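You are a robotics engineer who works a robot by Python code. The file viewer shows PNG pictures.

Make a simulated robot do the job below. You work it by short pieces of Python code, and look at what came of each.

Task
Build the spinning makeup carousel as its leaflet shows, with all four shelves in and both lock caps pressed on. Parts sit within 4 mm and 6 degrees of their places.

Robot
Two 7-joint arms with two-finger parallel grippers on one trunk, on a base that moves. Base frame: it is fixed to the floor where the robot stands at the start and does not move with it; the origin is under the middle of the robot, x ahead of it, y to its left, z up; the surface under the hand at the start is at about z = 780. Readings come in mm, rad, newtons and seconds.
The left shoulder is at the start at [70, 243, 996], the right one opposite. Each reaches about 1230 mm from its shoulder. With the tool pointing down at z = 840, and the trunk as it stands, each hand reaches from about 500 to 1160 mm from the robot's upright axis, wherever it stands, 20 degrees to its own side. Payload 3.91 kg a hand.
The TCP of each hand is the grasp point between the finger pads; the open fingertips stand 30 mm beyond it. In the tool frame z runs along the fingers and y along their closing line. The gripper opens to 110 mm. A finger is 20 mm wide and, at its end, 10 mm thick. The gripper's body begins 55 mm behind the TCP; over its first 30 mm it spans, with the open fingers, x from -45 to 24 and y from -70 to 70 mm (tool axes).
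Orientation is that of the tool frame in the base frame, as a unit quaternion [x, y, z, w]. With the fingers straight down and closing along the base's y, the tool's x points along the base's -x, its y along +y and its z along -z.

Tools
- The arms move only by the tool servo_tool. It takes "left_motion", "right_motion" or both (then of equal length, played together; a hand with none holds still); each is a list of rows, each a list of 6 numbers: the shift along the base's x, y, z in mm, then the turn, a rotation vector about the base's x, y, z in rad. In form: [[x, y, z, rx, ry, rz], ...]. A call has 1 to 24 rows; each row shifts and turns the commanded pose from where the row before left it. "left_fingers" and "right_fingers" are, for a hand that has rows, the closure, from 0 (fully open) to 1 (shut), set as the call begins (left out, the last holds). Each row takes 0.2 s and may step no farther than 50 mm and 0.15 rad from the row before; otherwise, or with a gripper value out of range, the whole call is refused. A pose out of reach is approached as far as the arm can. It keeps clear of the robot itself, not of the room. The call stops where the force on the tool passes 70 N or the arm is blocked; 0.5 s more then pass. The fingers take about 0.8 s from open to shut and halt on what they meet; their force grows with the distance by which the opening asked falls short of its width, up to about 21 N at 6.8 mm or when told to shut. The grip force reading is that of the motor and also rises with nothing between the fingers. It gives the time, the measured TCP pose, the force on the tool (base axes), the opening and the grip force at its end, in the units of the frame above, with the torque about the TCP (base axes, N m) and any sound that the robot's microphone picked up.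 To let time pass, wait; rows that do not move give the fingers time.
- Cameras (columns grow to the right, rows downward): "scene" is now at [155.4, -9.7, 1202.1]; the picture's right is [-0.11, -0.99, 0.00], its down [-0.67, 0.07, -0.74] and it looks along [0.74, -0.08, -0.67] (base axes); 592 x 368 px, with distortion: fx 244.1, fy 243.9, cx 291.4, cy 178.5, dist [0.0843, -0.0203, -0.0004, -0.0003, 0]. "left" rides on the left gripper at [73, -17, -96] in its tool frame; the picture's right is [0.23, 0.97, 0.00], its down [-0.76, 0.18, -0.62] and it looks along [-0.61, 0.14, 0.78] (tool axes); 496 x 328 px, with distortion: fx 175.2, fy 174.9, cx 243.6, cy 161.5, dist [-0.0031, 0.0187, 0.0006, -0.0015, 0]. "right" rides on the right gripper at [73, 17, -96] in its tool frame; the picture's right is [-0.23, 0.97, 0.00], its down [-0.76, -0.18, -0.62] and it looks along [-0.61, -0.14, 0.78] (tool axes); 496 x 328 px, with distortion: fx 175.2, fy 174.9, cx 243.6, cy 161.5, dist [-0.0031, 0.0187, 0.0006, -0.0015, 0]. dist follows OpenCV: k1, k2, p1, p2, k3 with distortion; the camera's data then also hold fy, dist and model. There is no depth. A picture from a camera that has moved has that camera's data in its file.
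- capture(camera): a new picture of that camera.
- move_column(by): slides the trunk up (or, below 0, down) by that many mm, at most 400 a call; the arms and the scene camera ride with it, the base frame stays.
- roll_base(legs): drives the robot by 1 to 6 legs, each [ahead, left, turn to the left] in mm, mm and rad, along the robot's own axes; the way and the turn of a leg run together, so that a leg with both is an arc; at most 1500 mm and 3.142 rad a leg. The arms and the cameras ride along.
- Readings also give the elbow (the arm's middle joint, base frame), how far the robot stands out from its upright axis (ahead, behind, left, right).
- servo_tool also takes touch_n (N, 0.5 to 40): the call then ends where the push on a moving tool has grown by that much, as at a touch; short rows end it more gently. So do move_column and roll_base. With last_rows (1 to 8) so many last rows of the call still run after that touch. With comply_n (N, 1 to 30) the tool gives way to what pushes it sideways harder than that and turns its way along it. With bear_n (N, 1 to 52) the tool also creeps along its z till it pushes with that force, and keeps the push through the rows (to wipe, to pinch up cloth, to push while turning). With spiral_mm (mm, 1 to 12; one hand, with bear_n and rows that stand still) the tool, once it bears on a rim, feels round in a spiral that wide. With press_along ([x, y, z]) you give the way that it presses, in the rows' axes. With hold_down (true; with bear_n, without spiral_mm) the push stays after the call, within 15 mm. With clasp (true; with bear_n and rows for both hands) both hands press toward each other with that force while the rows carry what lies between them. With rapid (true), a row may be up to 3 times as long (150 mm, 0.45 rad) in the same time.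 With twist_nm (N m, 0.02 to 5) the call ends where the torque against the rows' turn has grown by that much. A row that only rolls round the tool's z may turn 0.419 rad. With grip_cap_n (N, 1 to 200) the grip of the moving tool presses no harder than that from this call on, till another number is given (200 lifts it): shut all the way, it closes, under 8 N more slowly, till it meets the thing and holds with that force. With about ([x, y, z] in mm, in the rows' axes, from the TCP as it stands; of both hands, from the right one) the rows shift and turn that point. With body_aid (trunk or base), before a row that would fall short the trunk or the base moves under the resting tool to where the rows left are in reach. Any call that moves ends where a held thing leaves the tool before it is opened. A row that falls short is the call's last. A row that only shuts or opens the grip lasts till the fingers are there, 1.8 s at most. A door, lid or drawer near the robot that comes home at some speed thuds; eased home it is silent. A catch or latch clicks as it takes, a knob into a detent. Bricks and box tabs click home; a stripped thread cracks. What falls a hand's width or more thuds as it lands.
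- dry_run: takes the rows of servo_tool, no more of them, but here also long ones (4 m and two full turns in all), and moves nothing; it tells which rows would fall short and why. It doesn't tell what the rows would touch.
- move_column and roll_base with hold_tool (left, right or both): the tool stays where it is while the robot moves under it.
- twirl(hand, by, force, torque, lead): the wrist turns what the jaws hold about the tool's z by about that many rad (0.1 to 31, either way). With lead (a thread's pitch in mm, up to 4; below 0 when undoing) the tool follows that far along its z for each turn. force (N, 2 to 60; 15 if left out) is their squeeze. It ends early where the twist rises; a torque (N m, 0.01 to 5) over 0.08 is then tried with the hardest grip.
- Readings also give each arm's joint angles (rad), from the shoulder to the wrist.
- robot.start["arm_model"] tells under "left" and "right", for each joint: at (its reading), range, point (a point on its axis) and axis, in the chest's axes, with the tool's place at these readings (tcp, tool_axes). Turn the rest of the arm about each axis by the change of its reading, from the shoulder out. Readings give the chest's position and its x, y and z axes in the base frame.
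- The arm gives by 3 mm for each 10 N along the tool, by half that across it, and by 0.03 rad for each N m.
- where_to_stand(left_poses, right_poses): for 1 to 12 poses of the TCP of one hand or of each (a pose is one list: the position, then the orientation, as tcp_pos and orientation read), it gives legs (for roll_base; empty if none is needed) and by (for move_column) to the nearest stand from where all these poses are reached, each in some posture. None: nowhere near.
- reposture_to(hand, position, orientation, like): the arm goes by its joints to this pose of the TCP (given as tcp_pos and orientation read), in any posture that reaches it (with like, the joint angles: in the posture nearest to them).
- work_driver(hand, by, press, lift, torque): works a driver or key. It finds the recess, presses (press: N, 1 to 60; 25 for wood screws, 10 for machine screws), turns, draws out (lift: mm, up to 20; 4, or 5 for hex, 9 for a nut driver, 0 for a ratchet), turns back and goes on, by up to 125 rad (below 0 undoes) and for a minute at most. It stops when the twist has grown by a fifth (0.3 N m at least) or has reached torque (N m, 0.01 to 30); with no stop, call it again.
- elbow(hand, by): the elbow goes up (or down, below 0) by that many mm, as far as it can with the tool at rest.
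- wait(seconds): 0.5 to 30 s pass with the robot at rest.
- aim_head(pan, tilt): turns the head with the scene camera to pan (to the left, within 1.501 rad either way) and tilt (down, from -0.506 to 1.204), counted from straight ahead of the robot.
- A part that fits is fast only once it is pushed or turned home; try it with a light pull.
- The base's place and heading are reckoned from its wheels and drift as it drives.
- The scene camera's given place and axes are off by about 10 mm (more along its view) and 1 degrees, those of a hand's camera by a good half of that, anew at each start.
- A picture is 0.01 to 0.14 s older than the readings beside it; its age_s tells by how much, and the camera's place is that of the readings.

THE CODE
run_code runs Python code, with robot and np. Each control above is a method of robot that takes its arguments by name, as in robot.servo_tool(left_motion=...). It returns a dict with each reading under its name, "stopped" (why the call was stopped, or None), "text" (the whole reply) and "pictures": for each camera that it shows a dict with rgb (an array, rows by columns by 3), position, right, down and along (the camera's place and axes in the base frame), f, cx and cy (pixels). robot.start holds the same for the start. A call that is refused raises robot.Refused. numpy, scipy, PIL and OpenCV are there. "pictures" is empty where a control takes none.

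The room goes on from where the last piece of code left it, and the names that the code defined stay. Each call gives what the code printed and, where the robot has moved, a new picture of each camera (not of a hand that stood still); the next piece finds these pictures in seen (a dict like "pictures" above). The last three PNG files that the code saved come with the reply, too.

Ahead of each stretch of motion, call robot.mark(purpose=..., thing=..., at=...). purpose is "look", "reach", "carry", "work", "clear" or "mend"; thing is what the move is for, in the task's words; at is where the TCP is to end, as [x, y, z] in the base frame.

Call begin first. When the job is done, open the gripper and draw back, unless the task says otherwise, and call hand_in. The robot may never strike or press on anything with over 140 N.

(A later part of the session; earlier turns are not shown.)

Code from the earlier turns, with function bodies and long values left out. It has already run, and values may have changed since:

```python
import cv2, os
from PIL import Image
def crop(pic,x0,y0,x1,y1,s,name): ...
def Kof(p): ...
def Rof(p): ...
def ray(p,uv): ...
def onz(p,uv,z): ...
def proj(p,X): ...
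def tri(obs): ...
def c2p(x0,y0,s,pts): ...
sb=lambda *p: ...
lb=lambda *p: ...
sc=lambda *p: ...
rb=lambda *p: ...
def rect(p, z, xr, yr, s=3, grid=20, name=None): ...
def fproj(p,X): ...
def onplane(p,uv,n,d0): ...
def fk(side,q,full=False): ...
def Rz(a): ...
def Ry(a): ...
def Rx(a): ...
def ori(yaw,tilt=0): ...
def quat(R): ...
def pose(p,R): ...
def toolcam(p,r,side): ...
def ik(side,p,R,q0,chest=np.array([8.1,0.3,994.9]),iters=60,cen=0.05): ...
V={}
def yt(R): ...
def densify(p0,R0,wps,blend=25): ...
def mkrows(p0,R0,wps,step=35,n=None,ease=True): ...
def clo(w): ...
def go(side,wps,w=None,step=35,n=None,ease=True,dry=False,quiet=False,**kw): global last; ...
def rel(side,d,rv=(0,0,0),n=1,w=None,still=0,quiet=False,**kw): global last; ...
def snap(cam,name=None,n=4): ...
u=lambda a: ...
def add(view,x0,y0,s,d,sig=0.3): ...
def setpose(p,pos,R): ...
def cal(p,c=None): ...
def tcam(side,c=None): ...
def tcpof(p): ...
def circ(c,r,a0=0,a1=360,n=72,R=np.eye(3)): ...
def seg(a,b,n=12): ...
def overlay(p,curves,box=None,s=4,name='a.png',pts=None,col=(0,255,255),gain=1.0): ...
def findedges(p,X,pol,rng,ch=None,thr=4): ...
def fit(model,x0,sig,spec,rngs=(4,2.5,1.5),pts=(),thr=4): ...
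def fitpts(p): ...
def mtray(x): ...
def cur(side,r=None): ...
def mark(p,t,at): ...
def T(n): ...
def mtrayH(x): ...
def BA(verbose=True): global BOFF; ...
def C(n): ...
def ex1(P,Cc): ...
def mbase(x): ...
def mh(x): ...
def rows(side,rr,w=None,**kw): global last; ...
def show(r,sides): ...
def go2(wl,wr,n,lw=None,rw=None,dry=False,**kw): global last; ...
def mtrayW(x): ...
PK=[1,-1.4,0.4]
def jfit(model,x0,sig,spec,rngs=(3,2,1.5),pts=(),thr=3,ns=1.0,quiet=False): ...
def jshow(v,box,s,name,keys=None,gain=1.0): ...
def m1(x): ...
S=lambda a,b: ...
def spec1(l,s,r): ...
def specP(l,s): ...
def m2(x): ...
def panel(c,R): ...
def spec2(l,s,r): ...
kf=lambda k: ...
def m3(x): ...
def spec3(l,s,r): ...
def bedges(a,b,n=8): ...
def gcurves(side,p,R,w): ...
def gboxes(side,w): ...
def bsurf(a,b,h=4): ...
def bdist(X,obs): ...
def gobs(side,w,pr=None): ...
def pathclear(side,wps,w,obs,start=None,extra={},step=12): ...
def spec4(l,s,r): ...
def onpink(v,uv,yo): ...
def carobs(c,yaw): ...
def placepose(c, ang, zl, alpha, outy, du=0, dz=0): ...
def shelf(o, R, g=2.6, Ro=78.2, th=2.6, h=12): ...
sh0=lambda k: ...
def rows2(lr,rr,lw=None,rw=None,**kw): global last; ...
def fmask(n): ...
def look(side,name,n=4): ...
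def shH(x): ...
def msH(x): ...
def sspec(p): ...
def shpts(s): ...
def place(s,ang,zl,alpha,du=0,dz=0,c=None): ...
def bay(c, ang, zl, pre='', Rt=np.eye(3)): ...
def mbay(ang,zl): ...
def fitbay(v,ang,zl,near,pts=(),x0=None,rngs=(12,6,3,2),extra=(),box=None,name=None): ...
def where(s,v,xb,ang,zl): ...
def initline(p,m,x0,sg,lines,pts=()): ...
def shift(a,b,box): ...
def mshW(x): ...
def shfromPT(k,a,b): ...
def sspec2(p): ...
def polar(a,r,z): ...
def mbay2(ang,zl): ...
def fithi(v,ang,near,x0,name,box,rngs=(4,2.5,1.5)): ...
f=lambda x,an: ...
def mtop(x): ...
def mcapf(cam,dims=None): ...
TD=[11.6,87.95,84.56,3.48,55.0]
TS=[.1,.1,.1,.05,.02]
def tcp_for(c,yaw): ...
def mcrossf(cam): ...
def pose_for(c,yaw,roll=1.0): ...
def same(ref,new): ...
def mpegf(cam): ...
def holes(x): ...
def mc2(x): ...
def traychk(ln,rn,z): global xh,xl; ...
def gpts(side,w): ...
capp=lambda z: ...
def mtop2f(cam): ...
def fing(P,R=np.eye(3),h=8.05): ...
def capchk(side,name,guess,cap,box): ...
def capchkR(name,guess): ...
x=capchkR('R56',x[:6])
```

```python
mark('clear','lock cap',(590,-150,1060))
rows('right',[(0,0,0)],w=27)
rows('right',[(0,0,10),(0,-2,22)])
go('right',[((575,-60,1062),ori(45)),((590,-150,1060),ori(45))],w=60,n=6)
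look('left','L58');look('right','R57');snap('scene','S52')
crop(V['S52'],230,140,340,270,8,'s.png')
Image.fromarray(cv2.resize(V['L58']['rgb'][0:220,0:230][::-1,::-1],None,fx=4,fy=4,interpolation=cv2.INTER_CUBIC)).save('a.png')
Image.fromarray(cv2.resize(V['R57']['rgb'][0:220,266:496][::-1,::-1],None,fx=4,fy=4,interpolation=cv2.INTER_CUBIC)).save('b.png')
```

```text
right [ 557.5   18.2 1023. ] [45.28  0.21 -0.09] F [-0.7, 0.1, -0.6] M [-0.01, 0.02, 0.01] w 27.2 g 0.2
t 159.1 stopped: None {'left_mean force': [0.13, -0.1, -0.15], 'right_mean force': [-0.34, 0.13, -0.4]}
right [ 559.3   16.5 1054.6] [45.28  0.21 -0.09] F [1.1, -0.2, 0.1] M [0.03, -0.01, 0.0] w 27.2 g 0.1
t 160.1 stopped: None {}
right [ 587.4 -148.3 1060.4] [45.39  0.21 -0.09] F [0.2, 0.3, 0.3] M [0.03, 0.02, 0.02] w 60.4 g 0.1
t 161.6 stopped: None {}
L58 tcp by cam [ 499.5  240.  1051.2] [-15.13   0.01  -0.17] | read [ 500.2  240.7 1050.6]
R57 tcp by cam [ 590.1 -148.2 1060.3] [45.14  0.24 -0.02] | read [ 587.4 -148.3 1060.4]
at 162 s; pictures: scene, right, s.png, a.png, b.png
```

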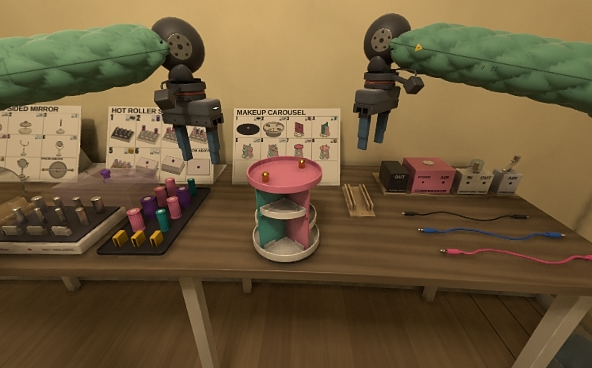

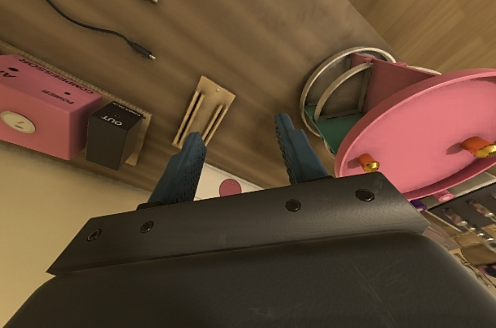

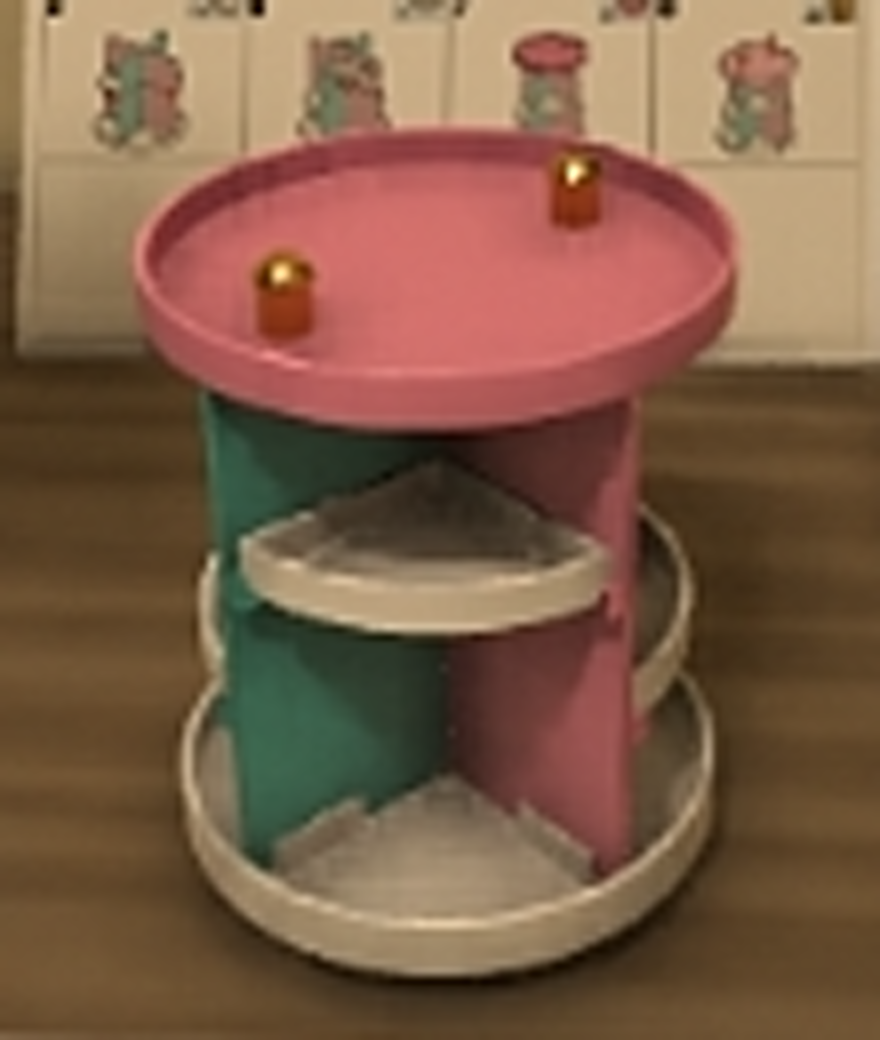

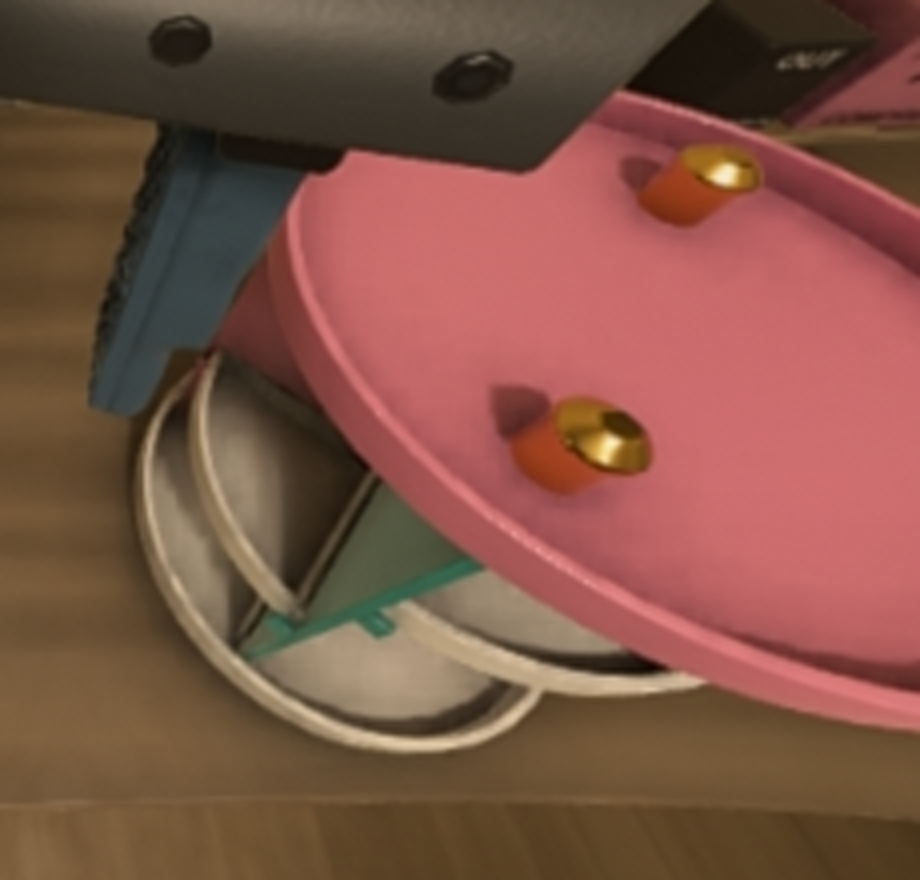

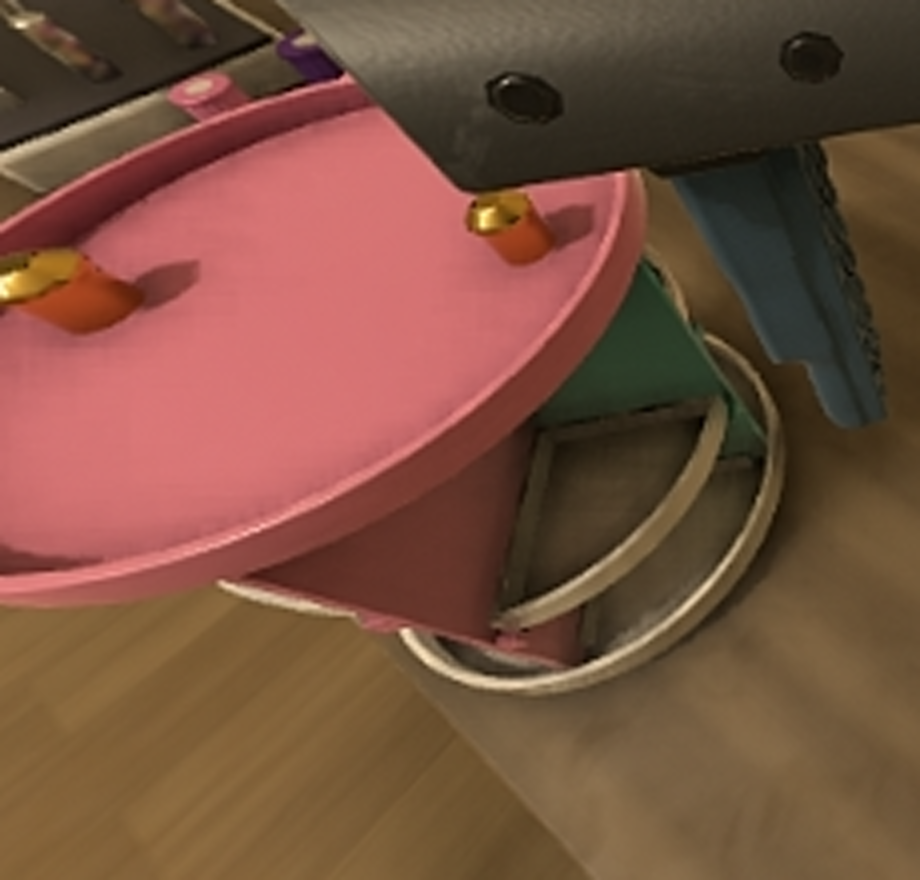

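```python
print('scene bg',shift('S39','S52',(400,190,560,260)),'front shelf',shift('S39','S52',(258,203,308,222)),'white tray',shift('S39','S52',(250,232,322,266)),'right low',shift('S39','S52',(308,212,320,232)),'left low',shift('S39','S52',(250,208,262,232)))
def mall(x):
    d=mtop(x);c=np.array(x[:3]);R=Rx(x[3])@Ry(x[4])@Rz(x[5]);f=lambda *a:c+R@np.array(a,float)
    d={k:d[k] for k in 'oi'}
    d['w']=circ(f(0,0,-184+14),89,n=120,R=R)
    for k,a,z in(('hb',0,124),('hf',180,124),('ll',90,74),('lr',270,74)): d[k]=circ(f(0,0,-184+z),78.5,a+3,a+87,30,R=R)
    for o in(-55,55): d['cb%d'%o]=circ(f(o,0,0),8,n=24,R=R);d['ch%d'%o]=circ(f(o,0,17.5),9,n=24,R=R)
    return d
for k,box,nm in(('L58',(0,10,220,210),'a.png'),('R57',(280,30,496,210),'b.png')):
    q=C(k);x=fit(mall,[521,58,979.8,0,0,-45.7]+TD,[5,5,3,.7,.7,.1]+TS,[(q,'o',-1,PK),(q,'i',1)],rngs=(4,2,1.2))
    overlay(q,list(mall(x).values()),box,5,nm,gain=1.2)
```

```text
scene bg [-0.5   0.07] front shelf [-0.48  0.64] white tray [-0.32  0.19] right low [-0.42  0.16] left low [-0.17  0.19]
fit [521.59  57.3  980.04  -0.09  -0.28 -45.7   11.6   88.06  84.45   3.48  55.  ] sd [0.25 0.53 0.48 0.19 0.21 0.1  0.1  0.09 0.08 0.05 0.02]
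   [('o', 38, -0.17, 0.21), ('i', 47, 0.08, 0.1)]
fit [522.94  58.62 981.18   0.11   0.42 -45.7   11.6   87.91  84.6    3.48  55.  ] sd [0.16 0.52 0.42 0.11 0.13 0.1  0.1  0.08 0.08 0.05 0.02]
   [('o', 50, -0.04, 0.18), ('i', 55, 0.01, 0.12)]
at 162 s; pictures: a.png, b.png
```

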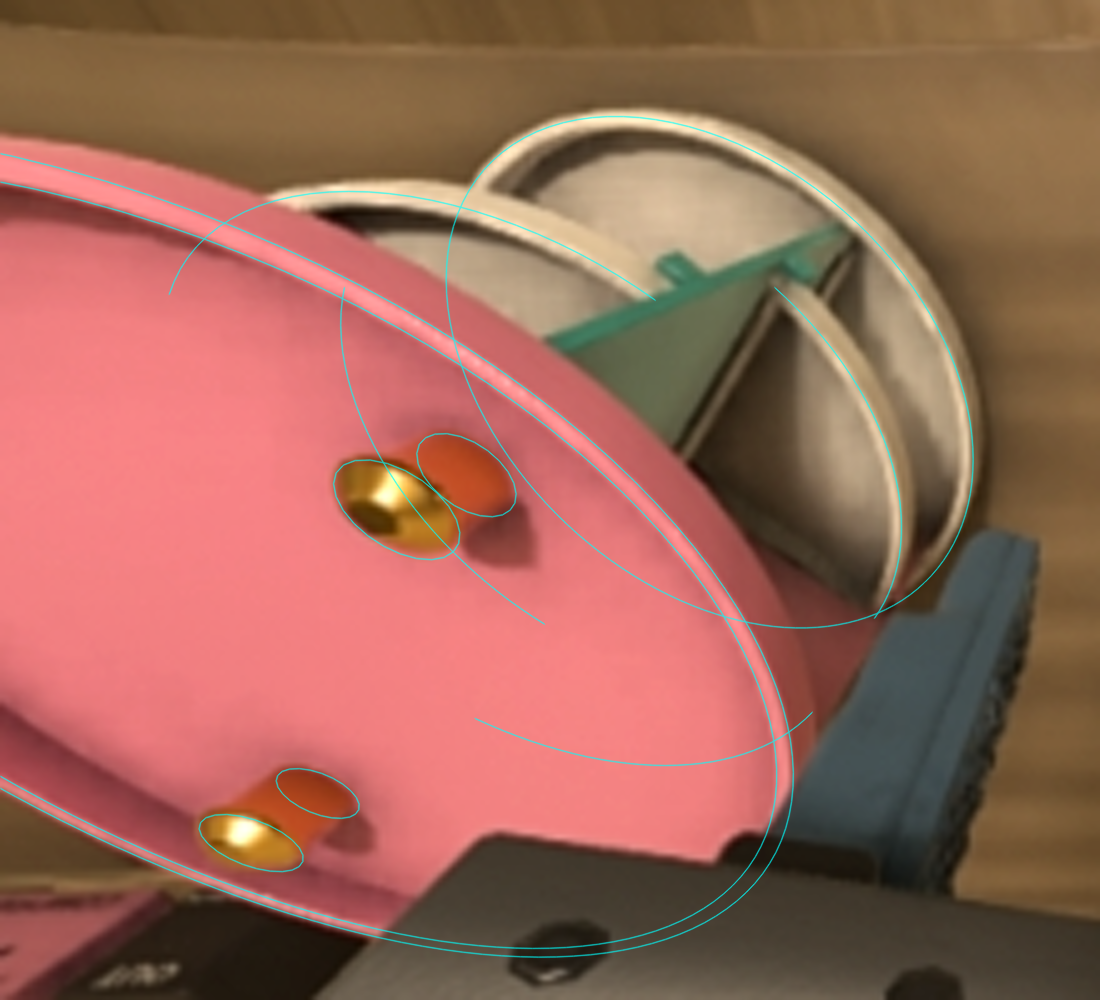

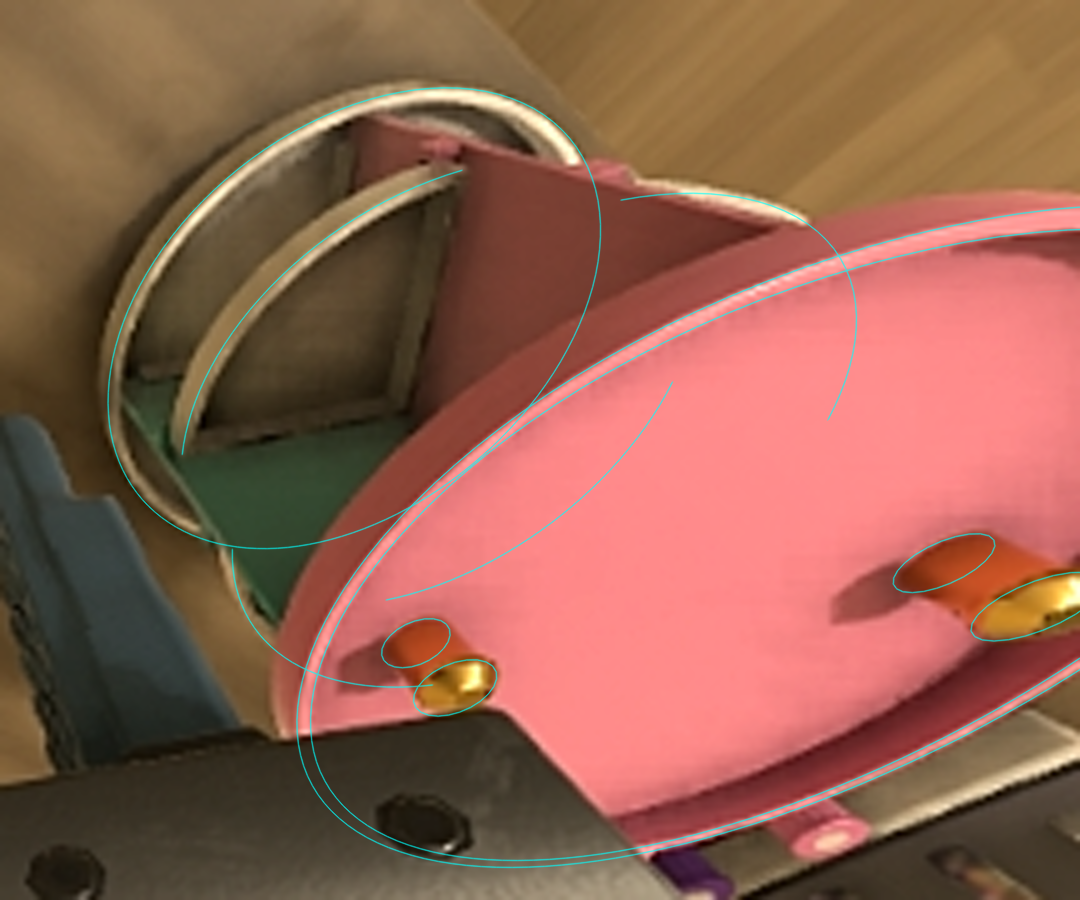

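Request:
hand_in()

```text
Handed in.
```

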